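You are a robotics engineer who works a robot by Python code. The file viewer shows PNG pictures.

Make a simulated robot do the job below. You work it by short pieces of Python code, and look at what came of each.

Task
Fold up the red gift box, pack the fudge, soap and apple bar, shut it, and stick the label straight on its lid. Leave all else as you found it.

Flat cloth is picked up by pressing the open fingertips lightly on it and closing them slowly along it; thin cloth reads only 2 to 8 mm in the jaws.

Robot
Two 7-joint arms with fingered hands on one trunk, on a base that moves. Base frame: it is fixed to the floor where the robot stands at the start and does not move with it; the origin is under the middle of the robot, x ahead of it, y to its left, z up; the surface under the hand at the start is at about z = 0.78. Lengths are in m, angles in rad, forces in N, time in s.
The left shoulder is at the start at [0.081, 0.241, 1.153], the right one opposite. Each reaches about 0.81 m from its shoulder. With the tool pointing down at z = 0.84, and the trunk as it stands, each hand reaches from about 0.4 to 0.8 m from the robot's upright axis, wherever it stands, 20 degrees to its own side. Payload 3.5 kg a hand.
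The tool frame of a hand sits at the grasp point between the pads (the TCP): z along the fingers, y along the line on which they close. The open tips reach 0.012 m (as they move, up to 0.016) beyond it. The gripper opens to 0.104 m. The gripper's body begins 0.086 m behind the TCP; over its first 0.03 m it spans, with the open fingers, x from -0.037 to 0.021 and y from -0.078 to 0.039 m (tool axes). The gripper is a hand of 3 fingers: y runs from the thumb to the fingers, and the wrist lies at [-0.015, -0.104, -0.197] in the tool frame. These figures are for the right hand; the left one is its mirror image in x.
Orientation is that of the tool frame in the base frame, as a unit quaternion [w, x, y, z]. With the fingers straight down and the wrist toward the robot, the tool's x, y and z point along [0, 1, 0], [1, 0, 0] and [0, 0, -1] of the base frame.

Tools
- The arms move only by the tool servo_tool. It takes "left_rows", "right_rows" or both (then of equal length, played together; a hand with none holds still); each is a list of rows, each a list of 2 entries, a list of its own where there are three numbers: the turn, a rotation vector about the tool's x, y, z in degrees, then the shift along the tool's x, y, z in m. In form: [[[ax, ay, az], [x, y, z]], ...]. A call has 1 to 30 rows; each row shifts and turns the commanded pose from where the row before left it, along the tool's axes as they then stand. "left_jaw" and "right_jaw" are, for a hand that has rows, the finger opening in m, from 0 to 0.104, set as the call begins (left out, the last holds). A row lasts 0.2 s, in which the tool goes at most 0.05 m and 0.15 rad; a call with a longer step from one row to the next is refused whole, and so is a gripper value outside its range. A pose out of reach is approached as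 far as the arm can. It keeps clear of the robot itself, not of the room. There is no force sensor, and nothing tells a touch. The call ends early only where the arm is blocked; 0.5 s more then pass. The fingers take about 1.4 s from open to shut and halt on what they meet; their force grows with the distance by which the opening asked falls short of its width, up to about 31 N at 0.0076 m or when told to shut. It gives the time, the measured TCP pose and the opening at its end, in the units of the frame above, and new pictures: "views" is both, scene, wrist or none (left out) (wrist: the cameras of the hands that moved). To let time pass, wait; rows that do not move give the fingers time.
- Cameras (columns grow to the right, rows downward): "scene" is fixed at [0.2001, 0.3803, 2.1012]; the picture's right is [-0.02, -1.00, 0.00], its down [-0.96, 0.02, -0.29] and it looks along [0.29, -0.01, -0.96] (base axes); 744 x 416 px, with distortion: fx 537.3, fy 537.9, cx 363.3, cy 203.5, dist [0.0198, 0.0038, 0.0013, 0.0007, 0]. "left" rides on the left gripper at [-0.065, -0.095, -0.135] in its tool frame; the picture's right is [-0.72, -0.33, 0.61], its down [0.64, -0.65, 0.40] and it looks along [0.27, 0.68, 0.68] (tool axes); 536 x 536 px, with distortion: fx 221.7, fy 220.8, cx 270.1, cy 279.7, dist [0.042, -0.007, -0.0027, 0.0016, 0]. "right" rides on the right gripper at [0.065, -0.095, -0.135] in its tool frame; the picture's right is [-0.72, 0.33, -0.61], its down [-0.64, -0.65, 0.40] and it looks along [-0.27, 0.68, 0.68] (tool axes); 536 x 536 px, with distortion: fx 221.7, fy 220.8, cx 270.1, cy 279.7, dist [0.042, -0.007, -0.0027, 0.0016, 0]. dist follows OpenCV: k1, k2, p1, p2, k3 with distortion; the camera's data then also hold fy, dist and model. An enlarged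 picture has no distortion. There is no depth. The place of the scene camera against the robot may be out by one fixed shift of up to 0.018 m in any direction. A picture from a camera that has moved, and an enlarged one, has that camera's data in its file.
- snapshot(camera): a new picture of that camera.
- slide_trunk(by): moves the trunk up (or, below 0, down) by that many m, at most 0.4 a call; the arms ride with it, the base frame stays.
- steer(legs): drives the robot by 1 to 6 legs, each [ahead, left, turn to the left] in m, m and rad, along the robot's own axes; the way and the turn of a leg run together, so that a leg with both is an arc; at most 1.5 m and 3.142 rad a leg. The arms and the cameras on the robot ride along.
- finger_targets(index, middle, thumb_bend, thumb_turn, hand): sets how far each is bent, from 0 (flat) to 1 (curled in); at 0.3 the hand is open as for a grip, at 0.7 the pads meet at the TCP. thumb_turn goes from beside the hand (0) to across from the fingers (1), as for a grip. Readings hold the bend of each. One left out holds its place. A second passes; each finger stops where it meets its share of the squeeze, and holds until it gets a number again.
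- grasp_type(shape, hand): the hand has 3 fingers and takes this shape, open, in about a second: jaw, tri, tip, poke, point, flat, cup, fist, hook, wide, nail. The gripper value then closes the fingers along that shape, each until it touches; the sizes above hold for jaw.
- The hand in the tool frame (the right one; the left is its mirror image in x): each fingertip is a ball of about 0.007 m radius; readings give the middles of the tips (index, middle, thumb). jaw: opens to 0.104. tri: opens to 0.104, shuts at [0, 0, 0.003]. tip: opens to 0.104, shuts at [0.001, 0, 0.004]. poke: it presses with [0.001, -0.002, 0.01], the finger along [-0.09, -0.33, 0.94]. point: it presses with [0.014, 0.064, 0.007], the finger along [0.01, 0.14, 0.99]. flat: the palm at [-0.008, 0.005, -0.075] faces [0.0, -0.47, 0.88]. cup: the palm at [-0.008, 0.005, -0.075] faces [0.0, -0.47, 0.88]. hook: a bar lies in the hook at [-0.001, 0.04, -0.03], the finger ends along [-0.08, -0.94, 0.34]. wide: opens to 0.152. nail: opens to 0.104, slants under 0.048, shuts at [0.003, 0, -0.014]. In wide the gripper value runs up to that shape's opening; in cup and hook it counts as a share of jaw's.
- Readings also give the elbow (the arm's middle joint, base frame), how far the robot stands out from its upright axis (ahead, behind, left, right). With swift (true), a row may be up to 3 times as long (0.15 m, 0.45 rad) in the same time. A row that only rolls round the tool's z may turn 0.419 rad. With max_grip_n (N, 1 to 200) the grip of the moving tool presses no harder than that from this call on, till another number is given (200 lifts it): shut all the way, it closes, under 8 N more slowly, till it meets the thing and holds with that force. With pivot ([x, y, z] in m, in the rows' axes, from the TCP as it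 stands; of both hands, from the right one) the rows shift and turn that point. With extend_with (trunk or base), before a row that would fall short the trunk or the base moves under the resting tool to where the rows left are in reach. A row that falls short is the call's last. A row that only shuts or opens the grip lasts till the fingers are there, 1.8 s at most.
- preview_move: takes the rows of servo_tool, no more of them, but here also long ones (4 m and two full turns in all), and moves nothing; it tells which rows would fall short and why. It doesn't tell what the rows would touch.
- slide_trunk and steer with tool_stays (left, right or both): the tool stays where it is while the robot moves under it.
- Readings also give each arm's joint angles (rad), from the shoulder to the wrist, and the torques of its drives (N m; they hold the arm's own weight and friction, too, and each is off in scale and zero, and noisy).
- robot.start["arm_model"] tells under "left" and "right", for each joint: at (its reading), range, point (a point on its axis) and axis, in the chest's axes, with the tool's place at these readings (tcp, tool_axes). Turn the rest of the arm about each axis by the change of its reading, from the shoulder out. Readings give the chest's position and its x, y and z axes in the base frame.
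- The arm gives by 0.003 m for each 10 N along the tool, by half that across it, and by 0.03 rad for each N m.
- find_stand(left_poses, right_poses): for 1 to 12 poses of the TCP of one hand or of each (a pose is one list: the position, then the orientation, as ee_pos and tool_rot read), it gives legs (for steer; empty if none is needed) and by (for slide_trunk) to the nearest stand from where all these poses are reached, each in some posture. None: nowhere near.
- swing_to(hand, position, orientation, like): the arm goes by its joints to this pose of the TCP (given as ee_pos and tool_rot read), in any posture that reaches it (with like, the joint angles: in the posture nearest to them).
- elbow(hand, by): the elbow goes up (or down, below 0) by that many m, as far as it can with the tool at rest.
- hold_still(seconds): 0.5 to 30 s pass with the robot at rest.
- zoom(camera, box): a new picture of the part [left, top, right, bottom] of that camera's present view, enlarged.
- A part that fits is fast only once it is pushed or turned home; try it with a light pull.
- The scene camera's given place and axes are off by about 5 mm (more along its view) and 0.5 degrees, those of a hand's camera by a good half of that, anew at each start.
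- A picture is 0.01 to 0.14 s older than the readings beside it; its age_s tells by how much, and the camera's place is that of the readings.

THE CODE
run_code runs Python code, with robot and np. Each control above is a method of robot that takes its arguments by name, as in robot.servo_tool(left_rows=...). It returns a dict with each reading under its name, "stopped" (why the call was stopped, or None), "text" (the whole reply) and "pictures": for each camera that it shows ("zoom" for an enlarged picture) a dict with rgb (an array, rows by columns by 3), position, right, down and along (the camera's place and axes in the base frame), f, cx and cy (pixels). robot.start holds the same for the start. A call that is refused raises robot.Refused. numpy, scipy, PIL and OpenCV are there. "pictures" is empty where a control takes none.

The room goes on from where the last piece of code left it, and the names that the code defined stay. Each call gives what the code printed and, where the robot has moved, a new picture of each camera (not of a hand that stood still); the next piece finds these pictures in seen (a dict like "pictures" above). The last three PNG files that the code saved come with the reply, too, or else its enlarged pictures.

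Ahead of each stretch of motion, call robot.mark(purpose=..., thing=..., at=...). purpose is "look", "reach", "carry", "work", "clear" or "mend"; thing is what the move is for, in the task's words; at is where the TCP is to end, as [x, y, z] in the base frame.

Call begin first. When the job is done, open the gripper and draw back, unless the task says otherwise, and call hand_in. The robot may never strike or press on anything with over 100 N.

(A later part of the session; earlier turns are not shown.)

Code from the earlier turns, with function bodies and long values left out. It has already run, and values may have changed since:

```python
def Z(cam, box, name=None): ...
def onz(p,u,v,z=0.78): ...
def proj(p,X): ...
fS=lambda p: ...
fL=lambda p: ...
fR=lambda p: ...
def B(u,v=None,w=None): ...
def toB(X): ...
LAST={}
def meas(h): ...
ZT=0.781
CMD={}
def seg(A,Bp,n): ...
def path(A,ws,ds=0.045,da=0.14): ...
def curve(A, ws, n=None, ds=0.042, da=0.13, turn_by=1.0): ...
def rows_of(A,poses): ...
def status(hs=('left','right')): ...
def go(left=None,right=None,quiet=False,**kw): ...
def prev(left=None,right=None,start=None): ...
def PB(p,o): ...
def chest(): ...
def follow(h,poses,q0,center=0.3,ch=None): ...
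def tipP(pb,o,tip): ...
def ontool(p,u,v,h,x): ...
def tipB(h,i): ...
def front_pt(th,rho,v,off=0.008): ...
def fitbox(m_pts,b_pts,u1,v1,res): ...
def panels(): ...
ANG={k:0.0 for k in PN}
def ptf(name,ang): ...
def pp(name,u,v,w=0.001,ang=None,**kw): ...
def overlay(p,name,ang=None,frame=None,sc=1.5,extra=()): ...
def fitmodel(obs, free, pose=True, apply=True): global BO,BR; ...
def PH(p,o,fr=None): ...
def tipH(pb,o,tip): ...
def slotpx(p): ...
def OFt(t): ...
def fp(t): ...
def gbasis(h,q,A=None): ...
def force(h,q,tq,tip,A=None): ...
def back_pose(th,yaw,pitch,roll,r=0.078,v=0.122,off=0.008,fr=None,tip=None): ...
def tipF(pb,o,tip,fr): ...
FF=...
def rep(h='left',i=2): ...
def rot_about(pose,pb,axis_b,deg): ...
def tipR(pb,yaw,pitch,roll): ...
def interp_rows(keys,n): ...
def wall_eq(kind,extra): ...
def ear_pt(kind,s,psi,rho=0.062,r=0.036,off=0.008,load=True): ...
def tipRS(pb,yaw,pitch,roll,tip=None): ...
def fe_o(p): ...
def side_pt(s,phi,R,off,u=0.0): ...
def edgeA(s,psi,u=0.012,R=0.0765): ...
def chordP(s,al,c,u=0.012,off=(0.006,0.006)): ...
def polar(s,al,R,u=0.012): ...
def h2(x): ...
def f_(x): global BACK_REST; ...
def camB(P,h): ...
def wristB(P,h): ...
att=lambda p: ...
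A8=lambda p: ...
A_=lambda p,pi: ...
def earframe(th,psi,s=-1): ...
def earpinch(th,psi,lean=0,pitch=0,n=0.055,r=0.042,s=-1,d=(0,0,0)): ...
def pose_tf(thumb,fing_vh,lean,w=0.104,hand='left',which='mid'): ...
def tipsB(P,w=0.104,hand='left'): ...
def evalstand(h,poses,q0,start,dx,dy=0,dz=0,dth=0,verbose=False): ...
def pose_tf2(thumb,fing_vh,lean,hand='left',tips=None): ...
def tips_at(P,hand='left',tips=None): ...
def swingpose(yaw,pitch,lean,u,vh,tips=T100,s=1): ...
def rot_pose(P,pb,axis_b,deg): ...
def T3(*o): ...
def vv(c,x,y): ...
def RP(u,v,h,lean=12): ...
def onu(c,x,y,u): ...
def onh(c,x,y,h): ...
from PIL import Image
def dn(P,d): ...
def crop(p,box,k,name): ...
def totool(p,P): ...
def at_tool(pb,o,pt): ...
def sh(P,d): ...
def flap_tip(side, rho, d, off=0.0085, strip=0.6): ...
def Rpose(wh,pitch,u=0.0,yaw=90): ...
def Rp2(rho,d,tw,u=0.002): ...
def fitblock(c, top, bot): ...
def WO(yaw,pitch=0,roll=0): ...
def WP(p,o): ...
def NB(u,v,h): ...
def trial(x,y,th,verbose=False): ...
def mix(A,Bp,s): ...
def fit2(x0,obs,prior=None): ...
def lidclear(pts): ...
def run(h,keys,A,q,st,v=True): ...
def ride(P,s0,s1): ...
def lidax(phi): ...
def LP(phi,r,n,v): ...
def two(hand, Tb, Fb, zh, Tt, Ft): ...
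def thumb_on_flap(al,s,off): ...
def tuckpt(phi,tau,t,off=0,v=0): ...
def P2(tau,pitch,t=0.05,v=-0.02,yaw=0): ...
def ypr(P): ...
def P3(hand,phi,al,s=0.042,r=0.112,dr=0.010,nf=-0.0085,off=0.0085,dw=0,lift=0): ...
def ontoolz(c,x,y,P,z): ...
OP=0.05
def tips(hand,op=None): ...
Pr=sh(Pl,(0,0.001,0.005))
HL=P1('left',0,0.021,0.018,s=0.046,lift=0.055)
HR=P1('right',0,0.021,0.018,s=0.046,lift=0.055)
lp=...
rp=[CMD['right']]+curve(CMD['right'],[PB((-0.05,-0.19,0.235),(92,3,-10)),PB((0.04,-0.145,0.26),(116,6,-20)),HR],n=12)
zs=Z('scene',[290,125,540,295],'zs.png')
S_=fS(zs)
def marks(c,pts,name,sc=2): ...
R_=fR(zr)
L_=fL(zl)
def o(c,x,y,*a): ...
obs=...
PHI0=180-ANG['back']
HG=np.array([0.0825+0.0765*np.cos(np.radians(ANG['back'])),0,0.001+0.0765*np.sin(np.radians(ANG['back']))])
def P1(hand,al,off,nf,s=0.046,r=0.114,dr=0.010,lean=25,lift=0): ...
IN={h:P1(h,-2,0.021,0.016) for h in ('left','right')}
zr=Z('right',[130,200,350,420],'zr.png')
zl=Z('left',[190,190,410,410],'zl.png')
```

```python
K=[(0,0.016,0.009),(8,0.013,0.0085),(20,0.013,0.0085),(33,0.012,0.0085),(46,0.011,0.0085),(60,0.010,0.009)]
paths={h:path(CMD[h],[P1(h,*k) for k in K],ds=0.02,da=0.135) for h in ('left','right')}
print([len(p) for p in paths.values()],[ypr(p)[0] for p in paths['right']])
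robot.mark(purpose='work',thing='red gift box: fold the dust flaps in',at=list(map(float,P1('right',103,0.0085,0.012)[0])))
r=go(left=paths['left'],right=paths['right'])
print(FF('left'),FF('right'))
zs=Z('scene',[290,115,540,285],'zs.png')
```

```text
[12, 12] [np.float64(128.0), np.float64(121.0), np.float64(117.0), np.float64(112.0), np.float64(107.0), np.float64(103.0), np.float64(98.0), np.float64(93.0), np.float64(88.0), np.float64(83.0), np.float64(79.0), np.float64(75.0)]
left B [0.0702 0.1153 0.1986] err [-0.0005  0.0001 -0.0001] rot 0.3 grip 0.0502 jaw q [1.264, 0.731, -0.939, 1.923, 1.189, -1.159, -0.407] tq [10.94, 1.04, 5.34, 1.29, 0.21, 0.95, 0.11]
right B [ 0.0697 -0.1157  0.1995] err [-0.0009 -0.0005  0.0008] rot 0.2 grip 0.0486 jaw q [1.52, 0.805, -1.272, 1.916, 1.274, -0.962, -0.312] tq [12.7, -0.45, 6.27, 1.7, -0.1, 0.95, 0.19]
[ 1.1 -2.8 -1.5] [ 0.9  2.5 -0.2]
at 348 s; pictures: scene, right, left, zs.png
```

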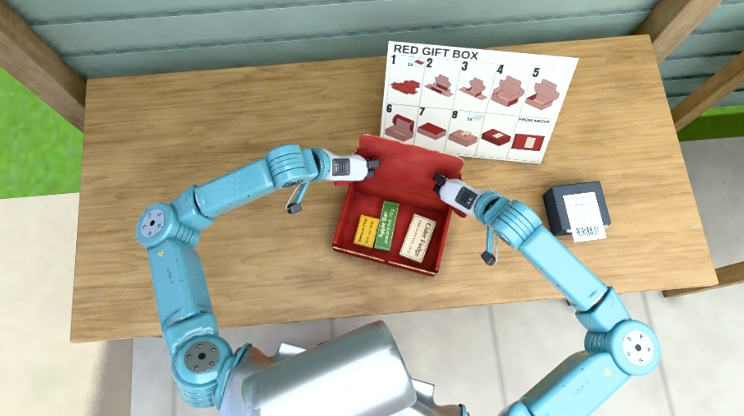

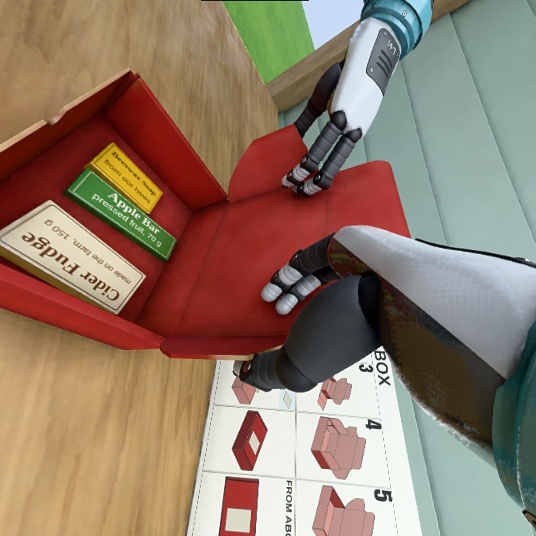

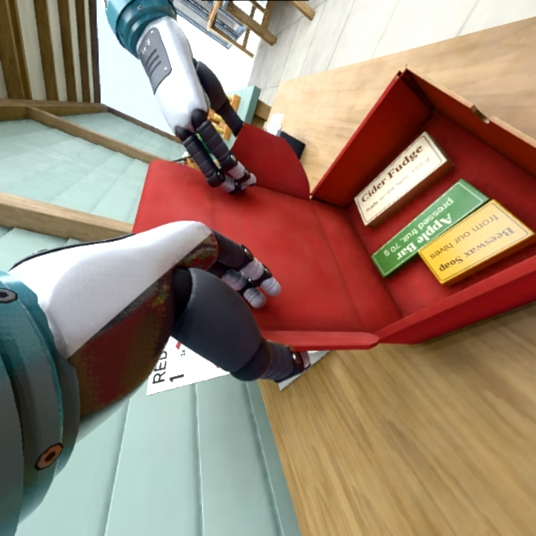

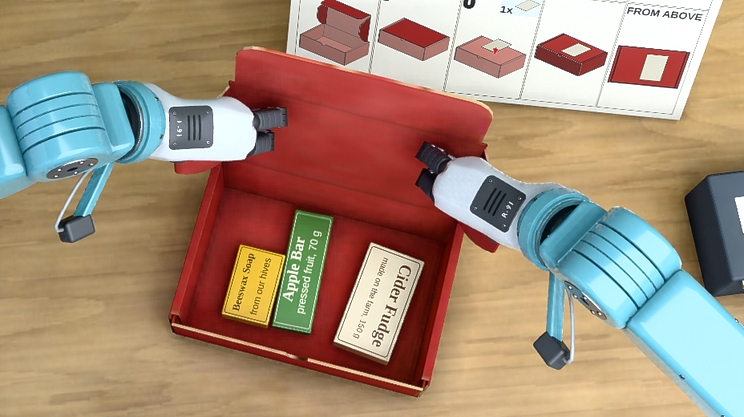

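```python
K=[(76,0.009,0.010),(93,0.0085,0.011),(110,0.0085,0.014)]
paths={h:path(CMD[h],[P1(h,*k) for k in K],ds=0.02,da=0.135) for h in ('left','right')}
print([np.round(toB(p[0]),3).tolist() for p in paths['right']])
print(robot.preview_move(left_rows=rows_of(CMD['left'],paths['left']),right_rows=rows_of(CMD['right'],paths['right']))['text'][:100])
r=go(left=paths['left'],right=paths['right'])
print(FF('left'),FF('right'),LAST['left_grip_width'],LAST['right_grip_width'])
zs=Z('scene',[290,115,540,285],'zs.png')
```

```text
[[0.067, -0.104, 0.199], [0.064, -0.091, 0.199], [0.063, -0.077, 0.199]]
every row is in reach
left fingertips at the last pose, as now bent (base frame): [[0.589, 0.323, 0.
left B [0.0623 0.0774 0.1995] err [-0.0006  0.0006  0.    ] rot 0.1 grip 0.0519 jaw q [1.293, 0.614, -0.986, 1.955, 1.018, -1.246, -0.155] tq [12.18, -0.44, 5.43, 1.84, 0.0, 1.1, 0.14]
right B [ 0.0629 -0.0768  0.198 ] err [ 0.0001 -0.0001 -0.0015] rot 0.2 grip 0.0475 jaw q [1.534, 0.681, -1.293, 1.941, 1.098, -1.058, -0.033] tq [12.42, -0.21, 6.7, 1.68, -0.11, 1.14, 0.08]
[ 0.8 -3.2 -0.3] [0.9 3.1 0. ] 0.0519 0.0475
at 349 s; pictures: scene, right, left, zs.png
```

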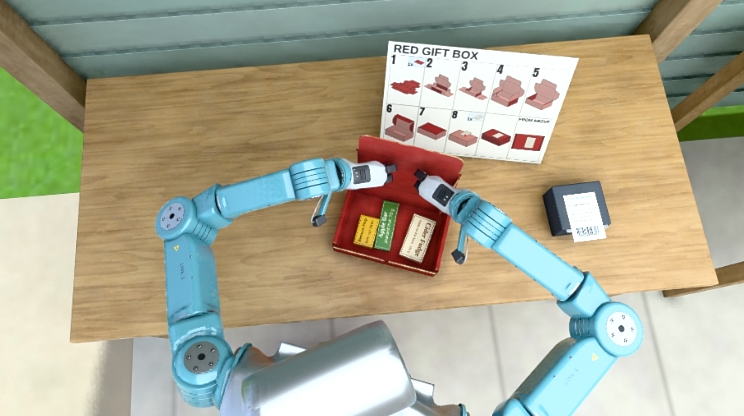

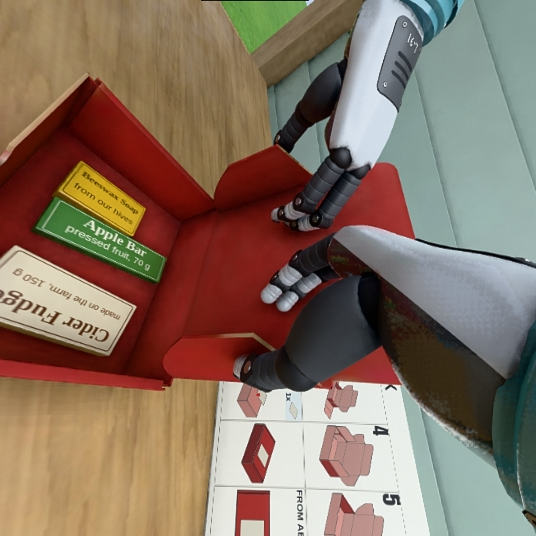

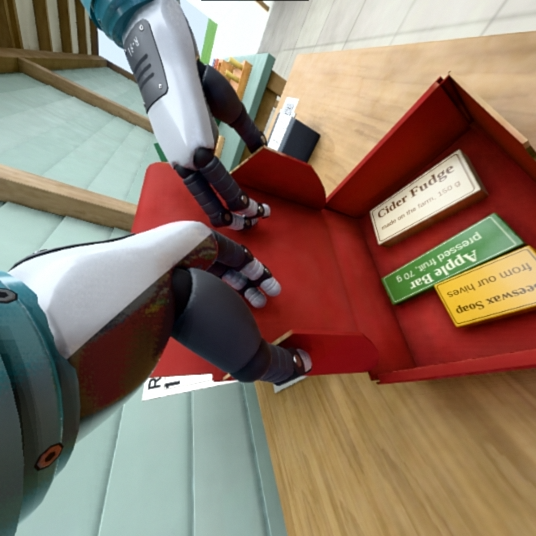

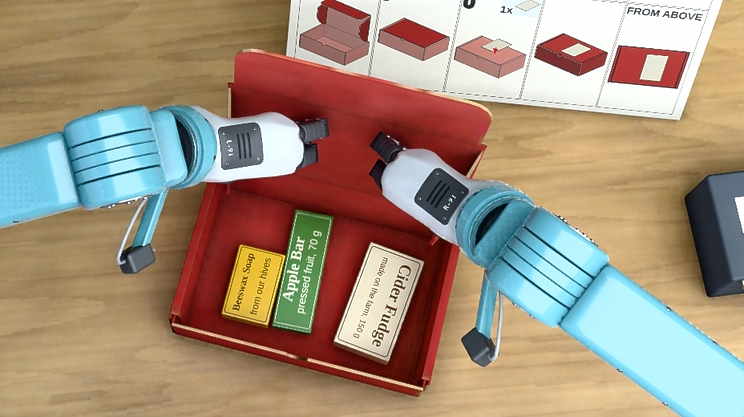

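```python
def P2(tau,pitch,t=0.05,v=-0.02,yaw=0,off=0): return at_tool(tuckpt(PHI0,tau,t,off,v),(yaw,pitch,0),(0,0,0.0035))
rel={h:[P1(h,88,0.0085,0.016,lift=0.004),P1(h,66,0.010,0.016,lift=0.014),P1(h,52,0.012,0.018,lift=0.045)] for h in ('left','right')}
TH_=sh(P2(0,18),(0.003,0,0.04))
rp=rel['right']+curve(rel['right'][-1],[PB((0.045,-0.10,0.305),(55,8,-12)),PB((0.05,-0.05,0.338),(22,14,-3)),TH_],n=11)
Lw=P3('left',PHI0,45,off=0.02,nf=0.012,dw=0.05,lift=0.06)
print(np.round(toB(Lw[0]),3),ypr(Lw),np.round(toB(rel['left'][-1][0]),3),ypr(rel['left'][-1]))
Lw=PB((0.075,0.185,0.262),(-72,6,0))
lp=rel['left']+curve(rel['left'][-1],[PB((0.068,0.14,0.266),(-80,6,16)),Lw],n=5)
print(robot.preview_move(left_rows=rows_of(CMD['left'],lp+[lp[-1]]*6),right_rows=rows_of(CMD['right'],rp))['text'][:100])
robot.mark(purpose='reach',thing='red gift box: tuck flap',at=list(map(float,P2(0,18)[0])))
r=go(left=lp,right=rp)
zs=Z('scene',[290,115,540,285],'zs.png'); zl=Z('left',[130,60,430,360],'zl.png'); overlay(fL(zl),'o1.png',sc=1.8)
```

```text
[0.089 0.177 0.258] [-88.  10. -15.] [0.073 0.121 0.243] [-89.   5.  26.]
every row is in reach
left fingertips at the last pose, as now bent (base frame): [[0.628, 0.423, 1.
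Traceback (most recent call last):
  File "code238", line 11, in <module>
    r=go(left=lp,right=rp)
  File "code17", line 56, in go
    r=upd(robot.servo_tool(**a,**kw))
          ~~~~~~~~~~~~~~~~^^^^^^^^^^
Refused: row 3 steps farther than a row can; nothing moved
at 350 s; pictures: scene, right
```

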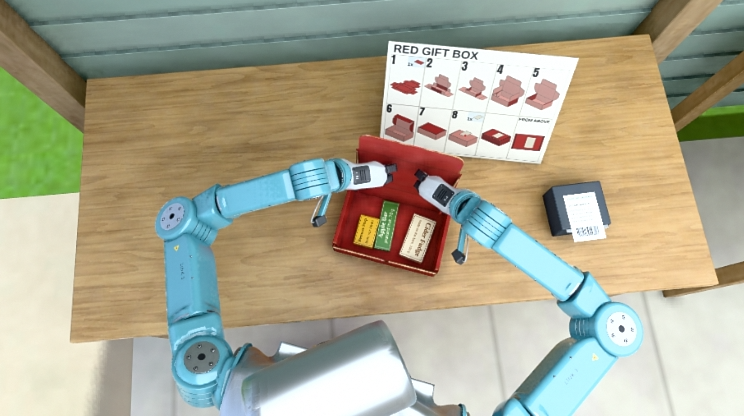

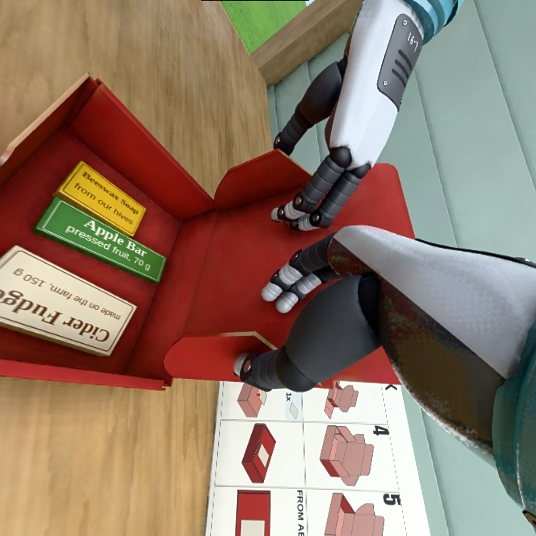

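```python
def steps(h,ps):
    rows=rows_of(CMD[h],ps); return max(np.linalg.norm(r_[0]) for r_ in rows).round(1),max(np.linalg.norm(r_[1]) for r_ in rows).round(4)
print(np.round(toB(CMD['right'][0]),4),np.round(toB(CMD['left'][0]),4))
rel={}
for h,sg in (('left',1),('right',-1)):
    C=CMD[h]; rel[h]=[sh(C,(0.0,sg*0.018,0.004)),sh(C,(0.002,sg*0.036,0.016)),sh(C,(0.003,sg*0.046,0.046))]
rp=rel['right']+curve(rel['right'][-1],[PB((0.048,-0.105,0.30),(50,8,-14)),PB((0.055,-0.055,0.338),(20,14,-4)),TH_],n=11)
lp=rel['left']+curve(rel['left'][-1],[PB((0.068,0.145,0.266),(-72,6,14)),Lw],n=5)
print(steps('right',rp),steps('left',lp))
assert steps('right',rp)[0]<8.5 and steps('left',lp)[0]<8.5
r=go(left=lp,right=rp,left_jaw=0.054,right_jaw=0.054)
zs=Z('scene',[290,115,540,285],'zs.png'); zl=Z('left',[130,60,430,360],'zl.png'); overlay(fL(zl),'o1.png',sc=1.8)
```

```text
[ 0.0628 -0.0767  0.1995] [0.0628 0.0767 0.1995]
(np.float64(6.4), np.float64(0.0316)) (np.float64(4.8), np.float64(0.0316))
left B [0.0727 0.185  0.2628] err [-0.0023  0.      0.0008] rot 0.2 grip 0.0532 jaw q [1.405, 0.723, -0.778, 1.504, 1.677, -1.475, -0.567] tq [12.58, 1.55, 4.94, 1.05, 0.41, 0.5, 0.02]
right B [ 0.1083 -0.0192  0.3302] err [0.0001 0.0008 0.0007] rot 0.2 grip 0.0531 jaw q [1.819, 0.272, -1.302, 1.723, 0.735, -1.653, 1.29] tq [14.01, 0.61, 5.77, 0.6, -0.85, 0.29, 0.05]
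at 354 s; pictures: scene, right, left, zs.png, zl.png, o1.png
```

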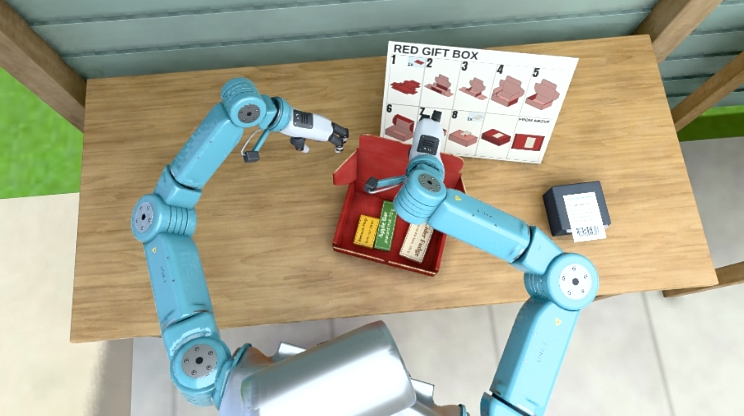

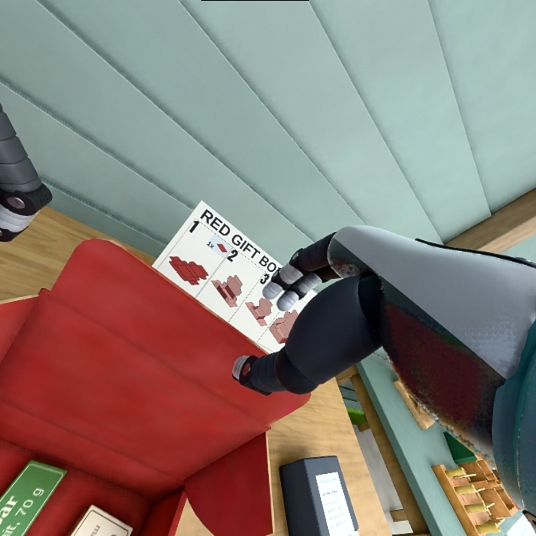

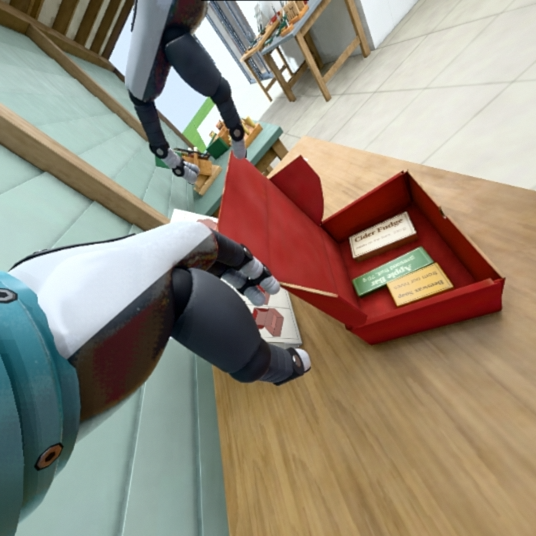

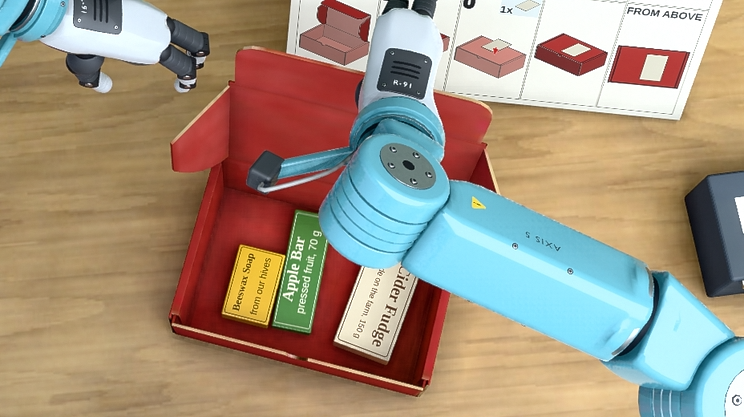

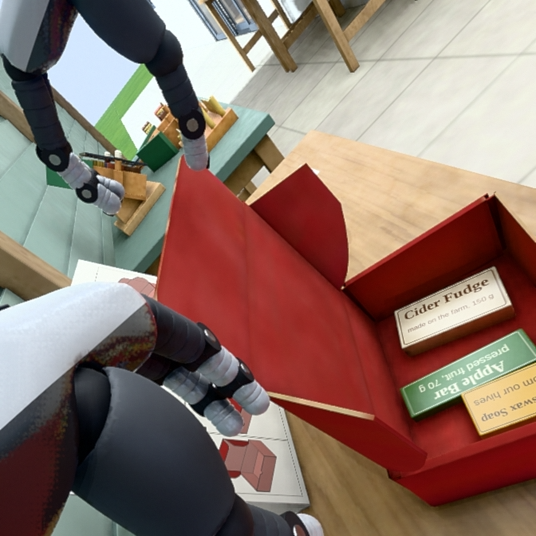

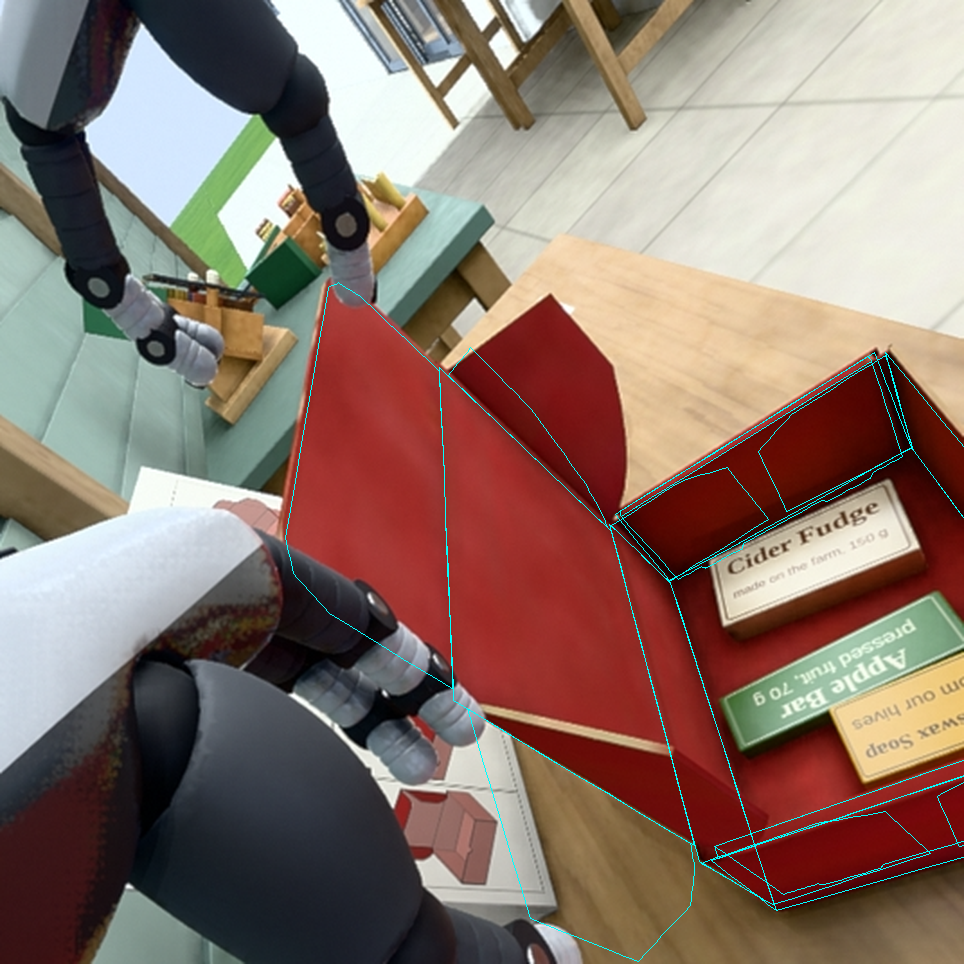

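```python
L_=fL(zl)
fitmodel([(L_,306,164,'dustR',0.288,-0.1837,0),(L_,341,204,'dustR',0.229,-0.1837,0),(L_,374,416,'dustL',0.288,0.1837,0)],['dustL','dustR'],pose=False)
A0=P2(0,18)
arc1=[P2(*k) for k in [(3,26),(8,34),(15,42),(23,50),(32,58),(43,65),(55,71)]]
arc2=[P2(*k) for k in [(70,76),(85,79)]]; arc3=[P2(*k) for k in [(100,81),(113,82)]]
print(robot.preview_move(right_rows=rows_of(CMD['right'],[A0]+arc1+arc2+arc3))['text'][:100])
r=go(right=seg(CMD['right'],A0,2))
r=go(right=[A0],right_jaw=0.0,max_grip_n=200)
print(LAST['right_fingertips'],FF('right'))
zl=Z('left',[130,60,430,360],'zl.png')
```

```text
shift [-0. -0.] turn -0.00 {'dustL': 59.4, 'dustR': 58.5} res mm [1.3 1.9 0.2]
BO [0.5096 0.2984 0.781 ] heading -16.54
every row is in reach
right fingertips at the last pose, as now bent (base frame): [[0.562, 0.266, 1
right B [ 0.1061 -0.0207  0.2893] err [ 0.001  -0.0007 -0.0002] rot 0.3 grip 0.0531 jaw q [1.758, 0.298, -1.365, 1.778, 0.672, -1.618, 1.353] tq [13.33, 0.49, 6.26, 0.22, -0.68, 0.17, -0.02]
right B [ 0.1062 -0.0213  0.2895] err [ 0.001  -0.0013 -0.    ] rot 0.3 grip 0.0002 jaw q [1.759, 0.297, -1.363, 1.773, 0.677, -1.62, 1.351] tq [15.31, -0.15, 7.08, 0.44, -1.27, 0.3, 0.02]
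[[0.0062, 0.0022, 0.0041], [-0.0086, 0.0024, 0.0027], [-0.0005, -0.0083, 0.0024]] [0.7 0.1 2.8]
at 358 s; pictures: scene, right, zl.png
```

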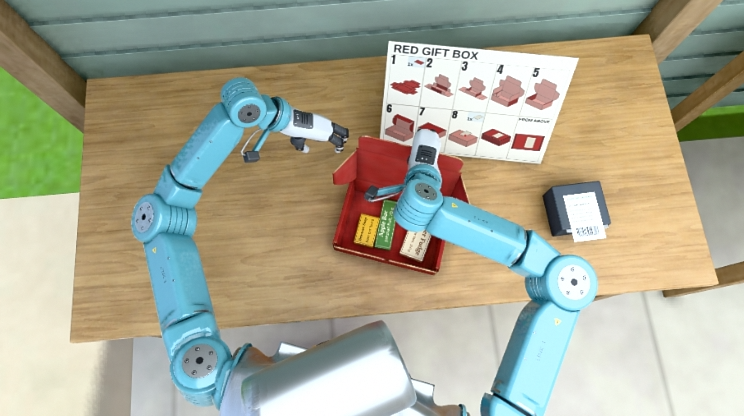

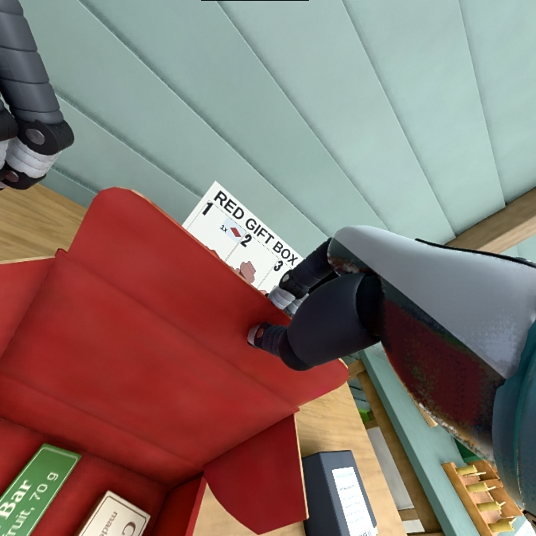

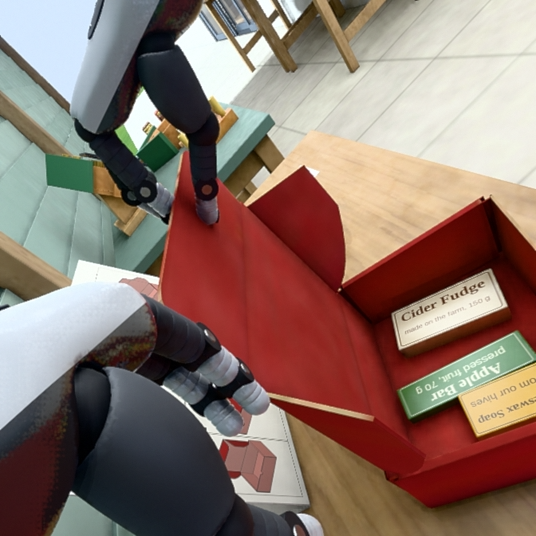

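```python
arc=[sh(P,(-0.004,0,-0.002)) for P in arc1]
rp=path(CMD['right'],arc,ds=0.02,da=0.146); print(len(rp),steps('right',rp))
robot.mark(purpose='work',thing='red gift box: crease the tuck flap',at=list(map(float,arc3[-1][0])))
r=go(right=rp)
print(LAST['right_fingertips'],FF('right'))
zl=Z('left',[130,60,430,360],'zl.png'); zs=Z('scene',[290,115,540,285],'zs.png')
```

```text
7 (np.float64(8.0), np.float64(0.0108))
right B [ 0.0566 -0.023   0.2706] err [ 0.0003 -0.003   0.0031] rot 0.3 grip 0.0002 jaw q [1.576, 0.279, -1.922, 2.08, -0.578, -1.929, 1.744] tq [10.36, -1.35, 4.14, 1.55, -0.48, 0.46, 0.0]
[[0.0062, 0.0022, 0.0041], [-0.0094, 0.0038, 0.0032], [-0.0005, -0.0083, 0.0024]] [ 0.4  2.5 -2.5]
at 360 s; pictures: scene, right, zl.png, zs.png
```

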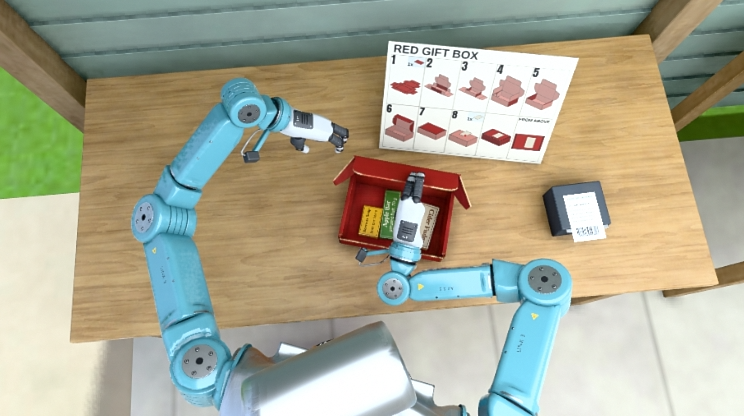

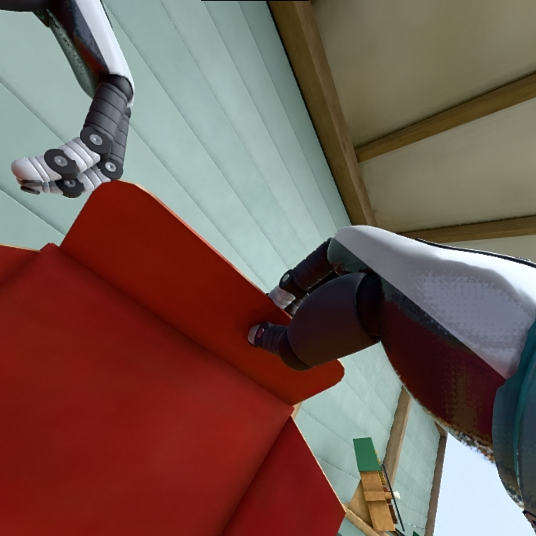

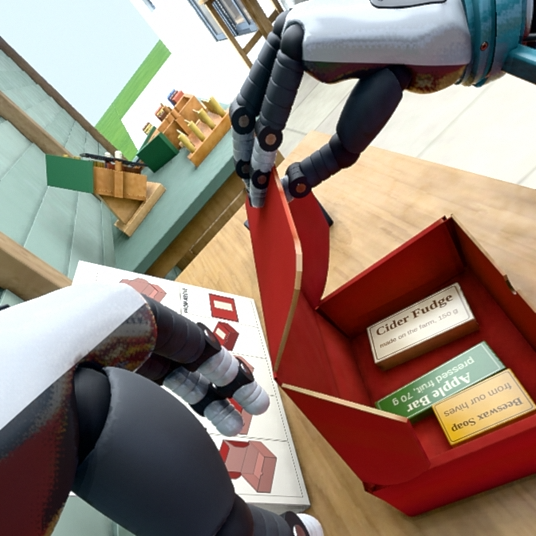

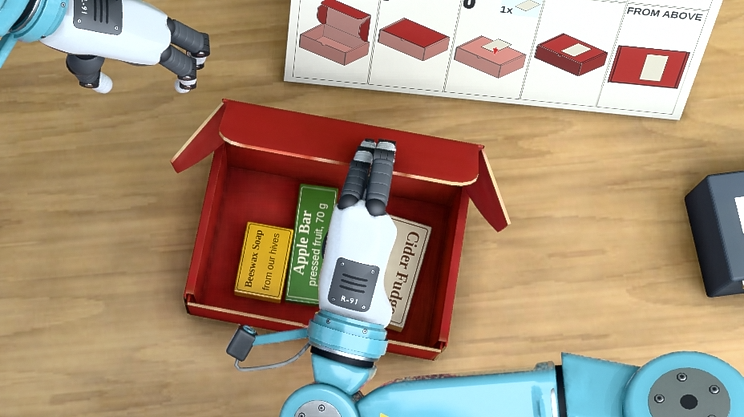

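```python
S_=fS(zs); L_=fL(zl); R_=fR(robot.snapshot(camera='right')['pictures']['right'])
ANG.update(lid=12,tuck=35)
obs=[(S_,171,162,'dustL',0.288,0.1837,0),(S_,510,221,'dustR',0.288,-0.1837,0),(S_,224,100,'lid',0.3187,0.115,0),(S_,483,146,'lid',0.3187,-0.115,0),
     (S_,184,301,'sideL',-0.0825,0.2043,-0.001),(S_,470,196,'sideR',0.0825,-0.2043,-0.001),
     (L_,450,216,'front',-0.1595,-0.123,0),(L_,415,516,'base',0.0825,0.1262,0),(L_,277,381,'lid',0.3187,0.115,0),(L_,366,484,'back',0.159,0.123,0),
     (R_,52,244,'lid',0.3187,0.115,0),(R_,293,413,'lid',0.3187,-0.115,0),(R_,127,181,'tuck',0.3907,0.09,0),(S_,458,183,'tuck',0.3907,-0.09,0)]
fitmodel(obs,['lid','tuck','dustL','dustR'])
overlay(S_,'o1.png'); overlay(L_,'o2.png',sc=1.8)
print(np.round(toB(meas('right')[0]),4),ypr(meas('right')))
```

```text
shift [ 0.0252 -0.0038] turn 3.97 {'lid': 13.0, 'tuck': 44.2, 'dustL': 58.4, 'dustR': 55.7} res mm [ 0.6  2.2  2.1  0.6  2.9  9.2  5.7  2.8  2.1  3.8  1.1  4.9 10.   5.9]
BO [0.5327 0.2876 0.781 ] heading -12.57
[ 0.03   -0.0214  0.2706] [-4. 71.  0.]
at 360 s; pictures: o1.png, o2.png
```

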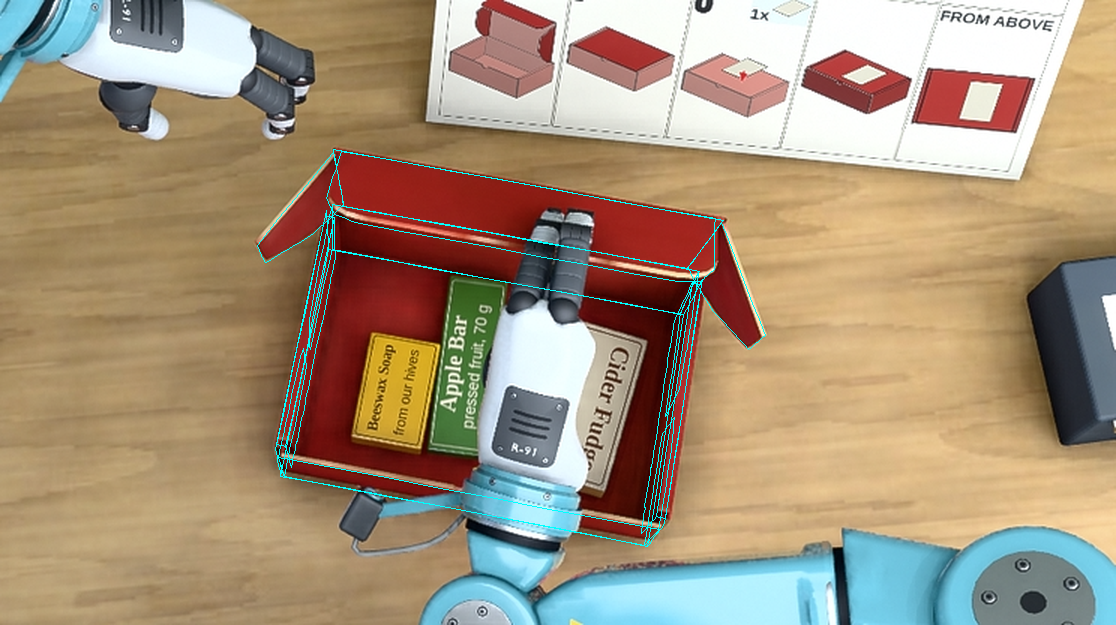

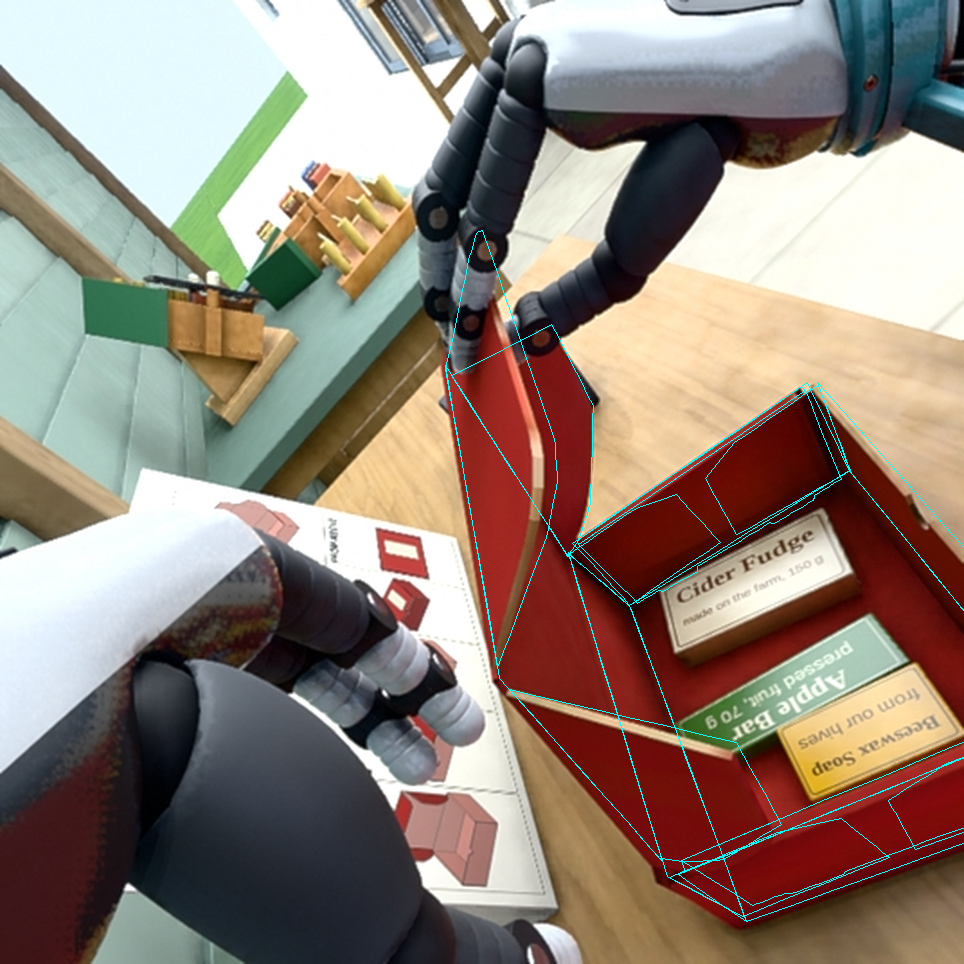

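```python
def P2b(phi,tau,pitch,t=0.047,yaw=-3): return at_tool(tuckpt(phi,tau,t,0,-0.021),(yaw,pitch,0),(0,-0.002,0.0035))
rp=[P2b(84,50,73),P2b(86,63,75),P2b(88,76,77),P2b(89,86,78)]
print([np.round(toB(p[0]),3).tolist() for p in rp],steps('right',rp))
print(robot.preview_move(right_rows=rows_of(CMD['right'],rp+[P2b(90,100,79),P2b(90,114,80)]))['text'][:100])
r=go(right=rp,max_grip_n=16)
print(LAST['right_fingertips'],FF('right'))
zl=Z('left',[130,60,430,360],'zl.png'); zs=Z('scene',[290,115,540,285],'zs.png')
```

```text
[[0.03, -0.021, 0.265], [0.032, -0.021, 0.258], [0.034, -0.021, 0.249], [0.036, -0.021, 0.242]] (np.float64(2.2), np.float64(0.0088))
every row is in reach
right fingertips at the last pose, as now bent (base frame): [[0.575, 0.261, 1
right B [ 0.0341 -0.0189  0.2463] err [-0.002   0.0019  0.0042] rot 0.5 grip 0.0002 jaw q [1.429, 0.293, -1.93, 1.953, -0.852, -1.859, 1.758] tq [9.44, 1.74, 3.5, 1.09, 0.73, -0.42, -0.13]
[[0.0029, 0.0032, 0.0044], [-0.0117, 0.0037, 0.0035], [-0.0005, -0.0083, 0.0024]] [ 1.8 -2.3 -6. ]
at 361 s; pictures: scene, right, zl.png, zs.png
```

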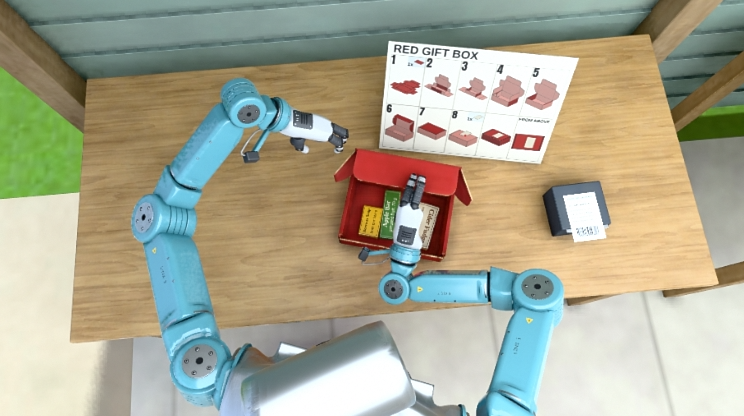

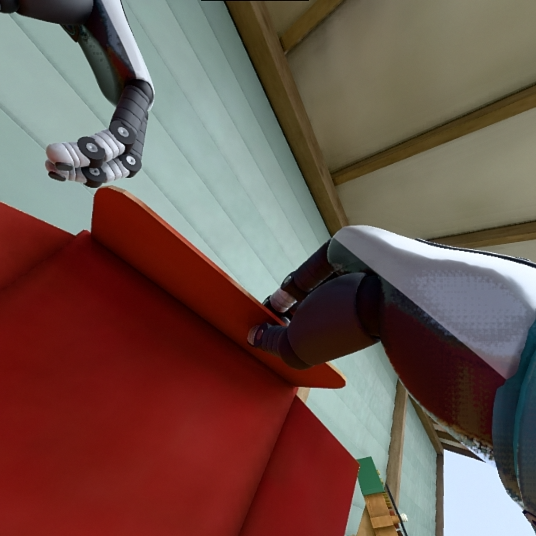

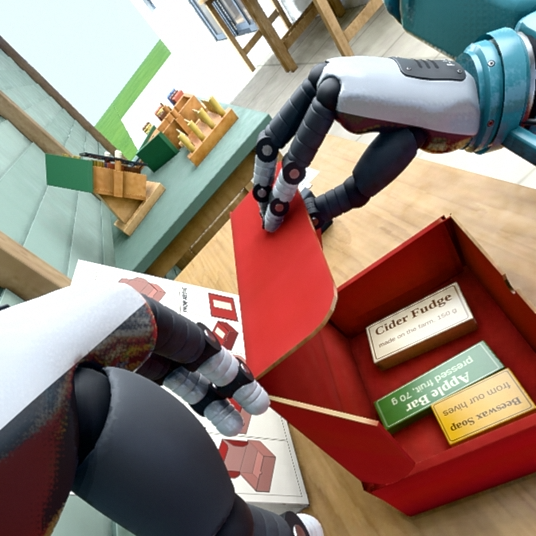

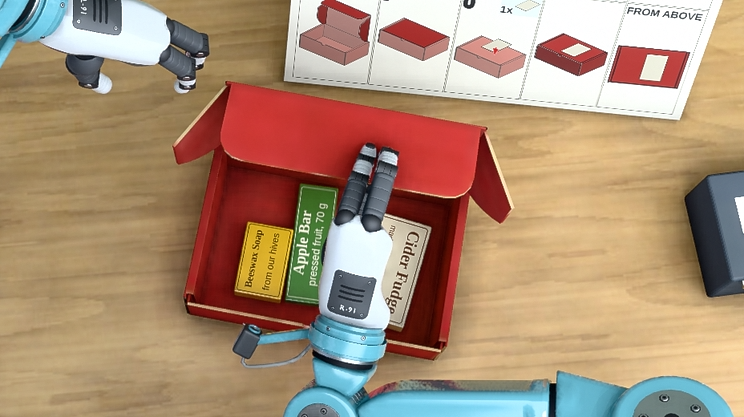

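```python
rp=[sh(P2b(89.5,98,79),(0,0,-0.002)),sh(P2b(90,109,80),(0,0,-0.003)),sh(P2b(90,118,80),(0,0,-0.004))]
r=go(right=rp,max_grip_n=9)
print(LAST['right_fingertips'],FF('right'))
zl=Z('left',[160,90,420,350],'zl.png'); zs=Z('scene',[290,115,540,285],'zs.png')
```

```text
right B [ 0.0437 -0.0223  0.2211] err [-0.0006 -0.0015  0.0077] rot 1.4 grip 0.0016 jaw q [1.309, 0.29, -1.895, 1.82, -0.991, -1.792, 1.796] tq [5.27, -0.58, 1.18, 1.5, 1.92, 0.8, -0.03]
[[0.0073, 0.0069, 0.0056], [-0.0107, 0.0081, 0.0055], [0.001, -0.0119, 0.0031]] [  0.9   1.8 -13.1]
at 362 s; pictures: scene, right, zl.png, zs.png
```

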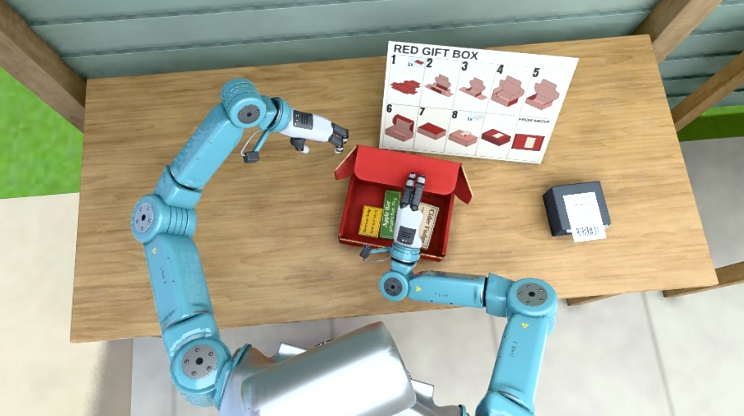

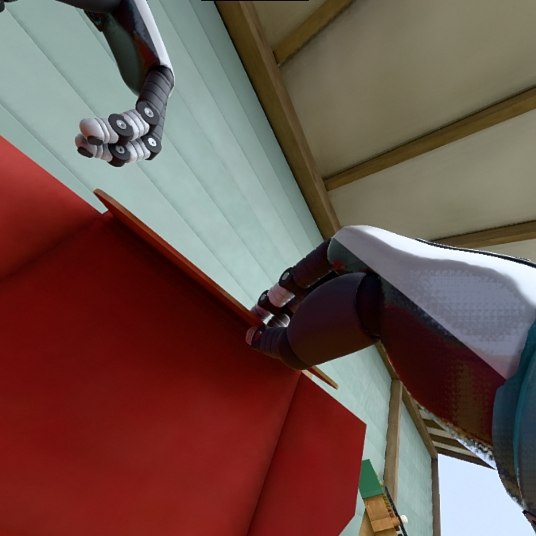

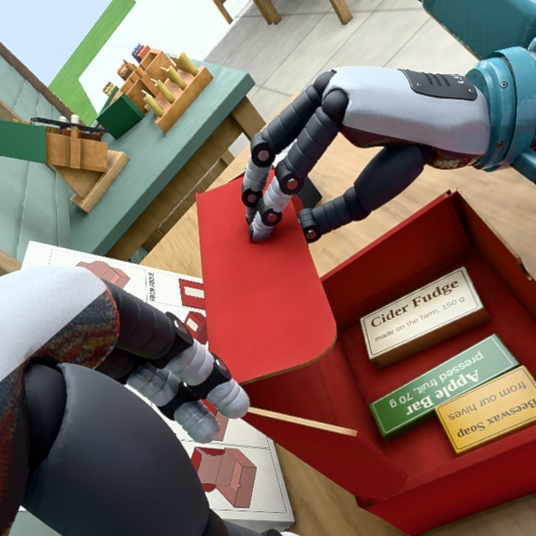

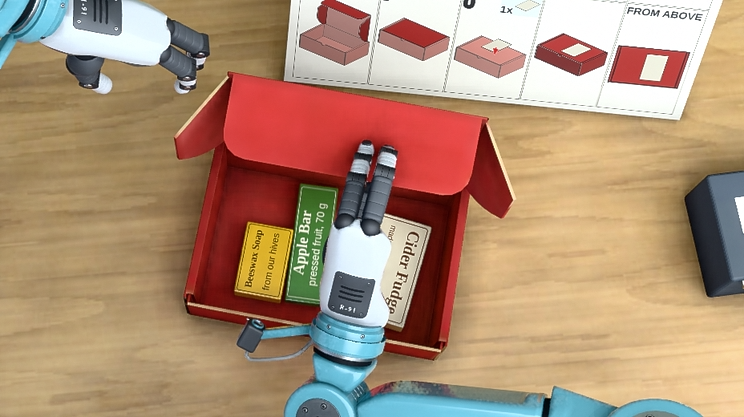

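```python
a=PB((0.040,-0.021,0.232),(-3,79,0)); b=PB((0.034,-0.021,0.250),(-3,77,0)); c=PB((0.015,-0.022,0.258),(-2,74,0))
Rw=PB((0.055,-0.205,0.262),(64,6,12))
rp=[a,b,c]+curve(c,[PB((-0.02,-0.05,0.268),(4,62,0)),PB((-0.025,-0.135,0.28),(28,38,0)),PB((0.005,-0.195,0.275),(50,17,6)),Rw],ds=0.04,da=0.135)
print(len(rp),steps('right',rp),robot.preview_move(right_rows=rows_of(CMD['right'],rp))['text'][:100])
robot.mark(purpose='reach',thing='red gift box: right dust flap and lid',at=list(map(float,Rw[0])))
r=go(right=rp,right_jaw=0.05,max_grip_n=200)
zl=Z('left',[130,90,450,410],'zl.png'); zr=Z('right',[70,90,390,410],'zr.png'); zs=Z('scene',[290,115,540,285],'zs.png')
```

```text
16 (np.float64(7.6), np.float64(0.0296)) right hand would fall short: row 6, 7, 8, 9, 10, 11, 12 (row 6: joint 4 at its end (1 is at the shou
right B [-0.0236 -0.0692  0.2725] err [-0.0786  0.1358  0.0105] rot 78.1 grip 0.049 jaw q [1.361, 0.705, -1.585, 2.512, -0.447, -1.555, 1.478] tq [9.16, 0.47, 5.28, 2.17, -1.01, -0.04, 0.01]
at 364 s; pictures: scene, right, zl.png, zr.png, zs.png
```

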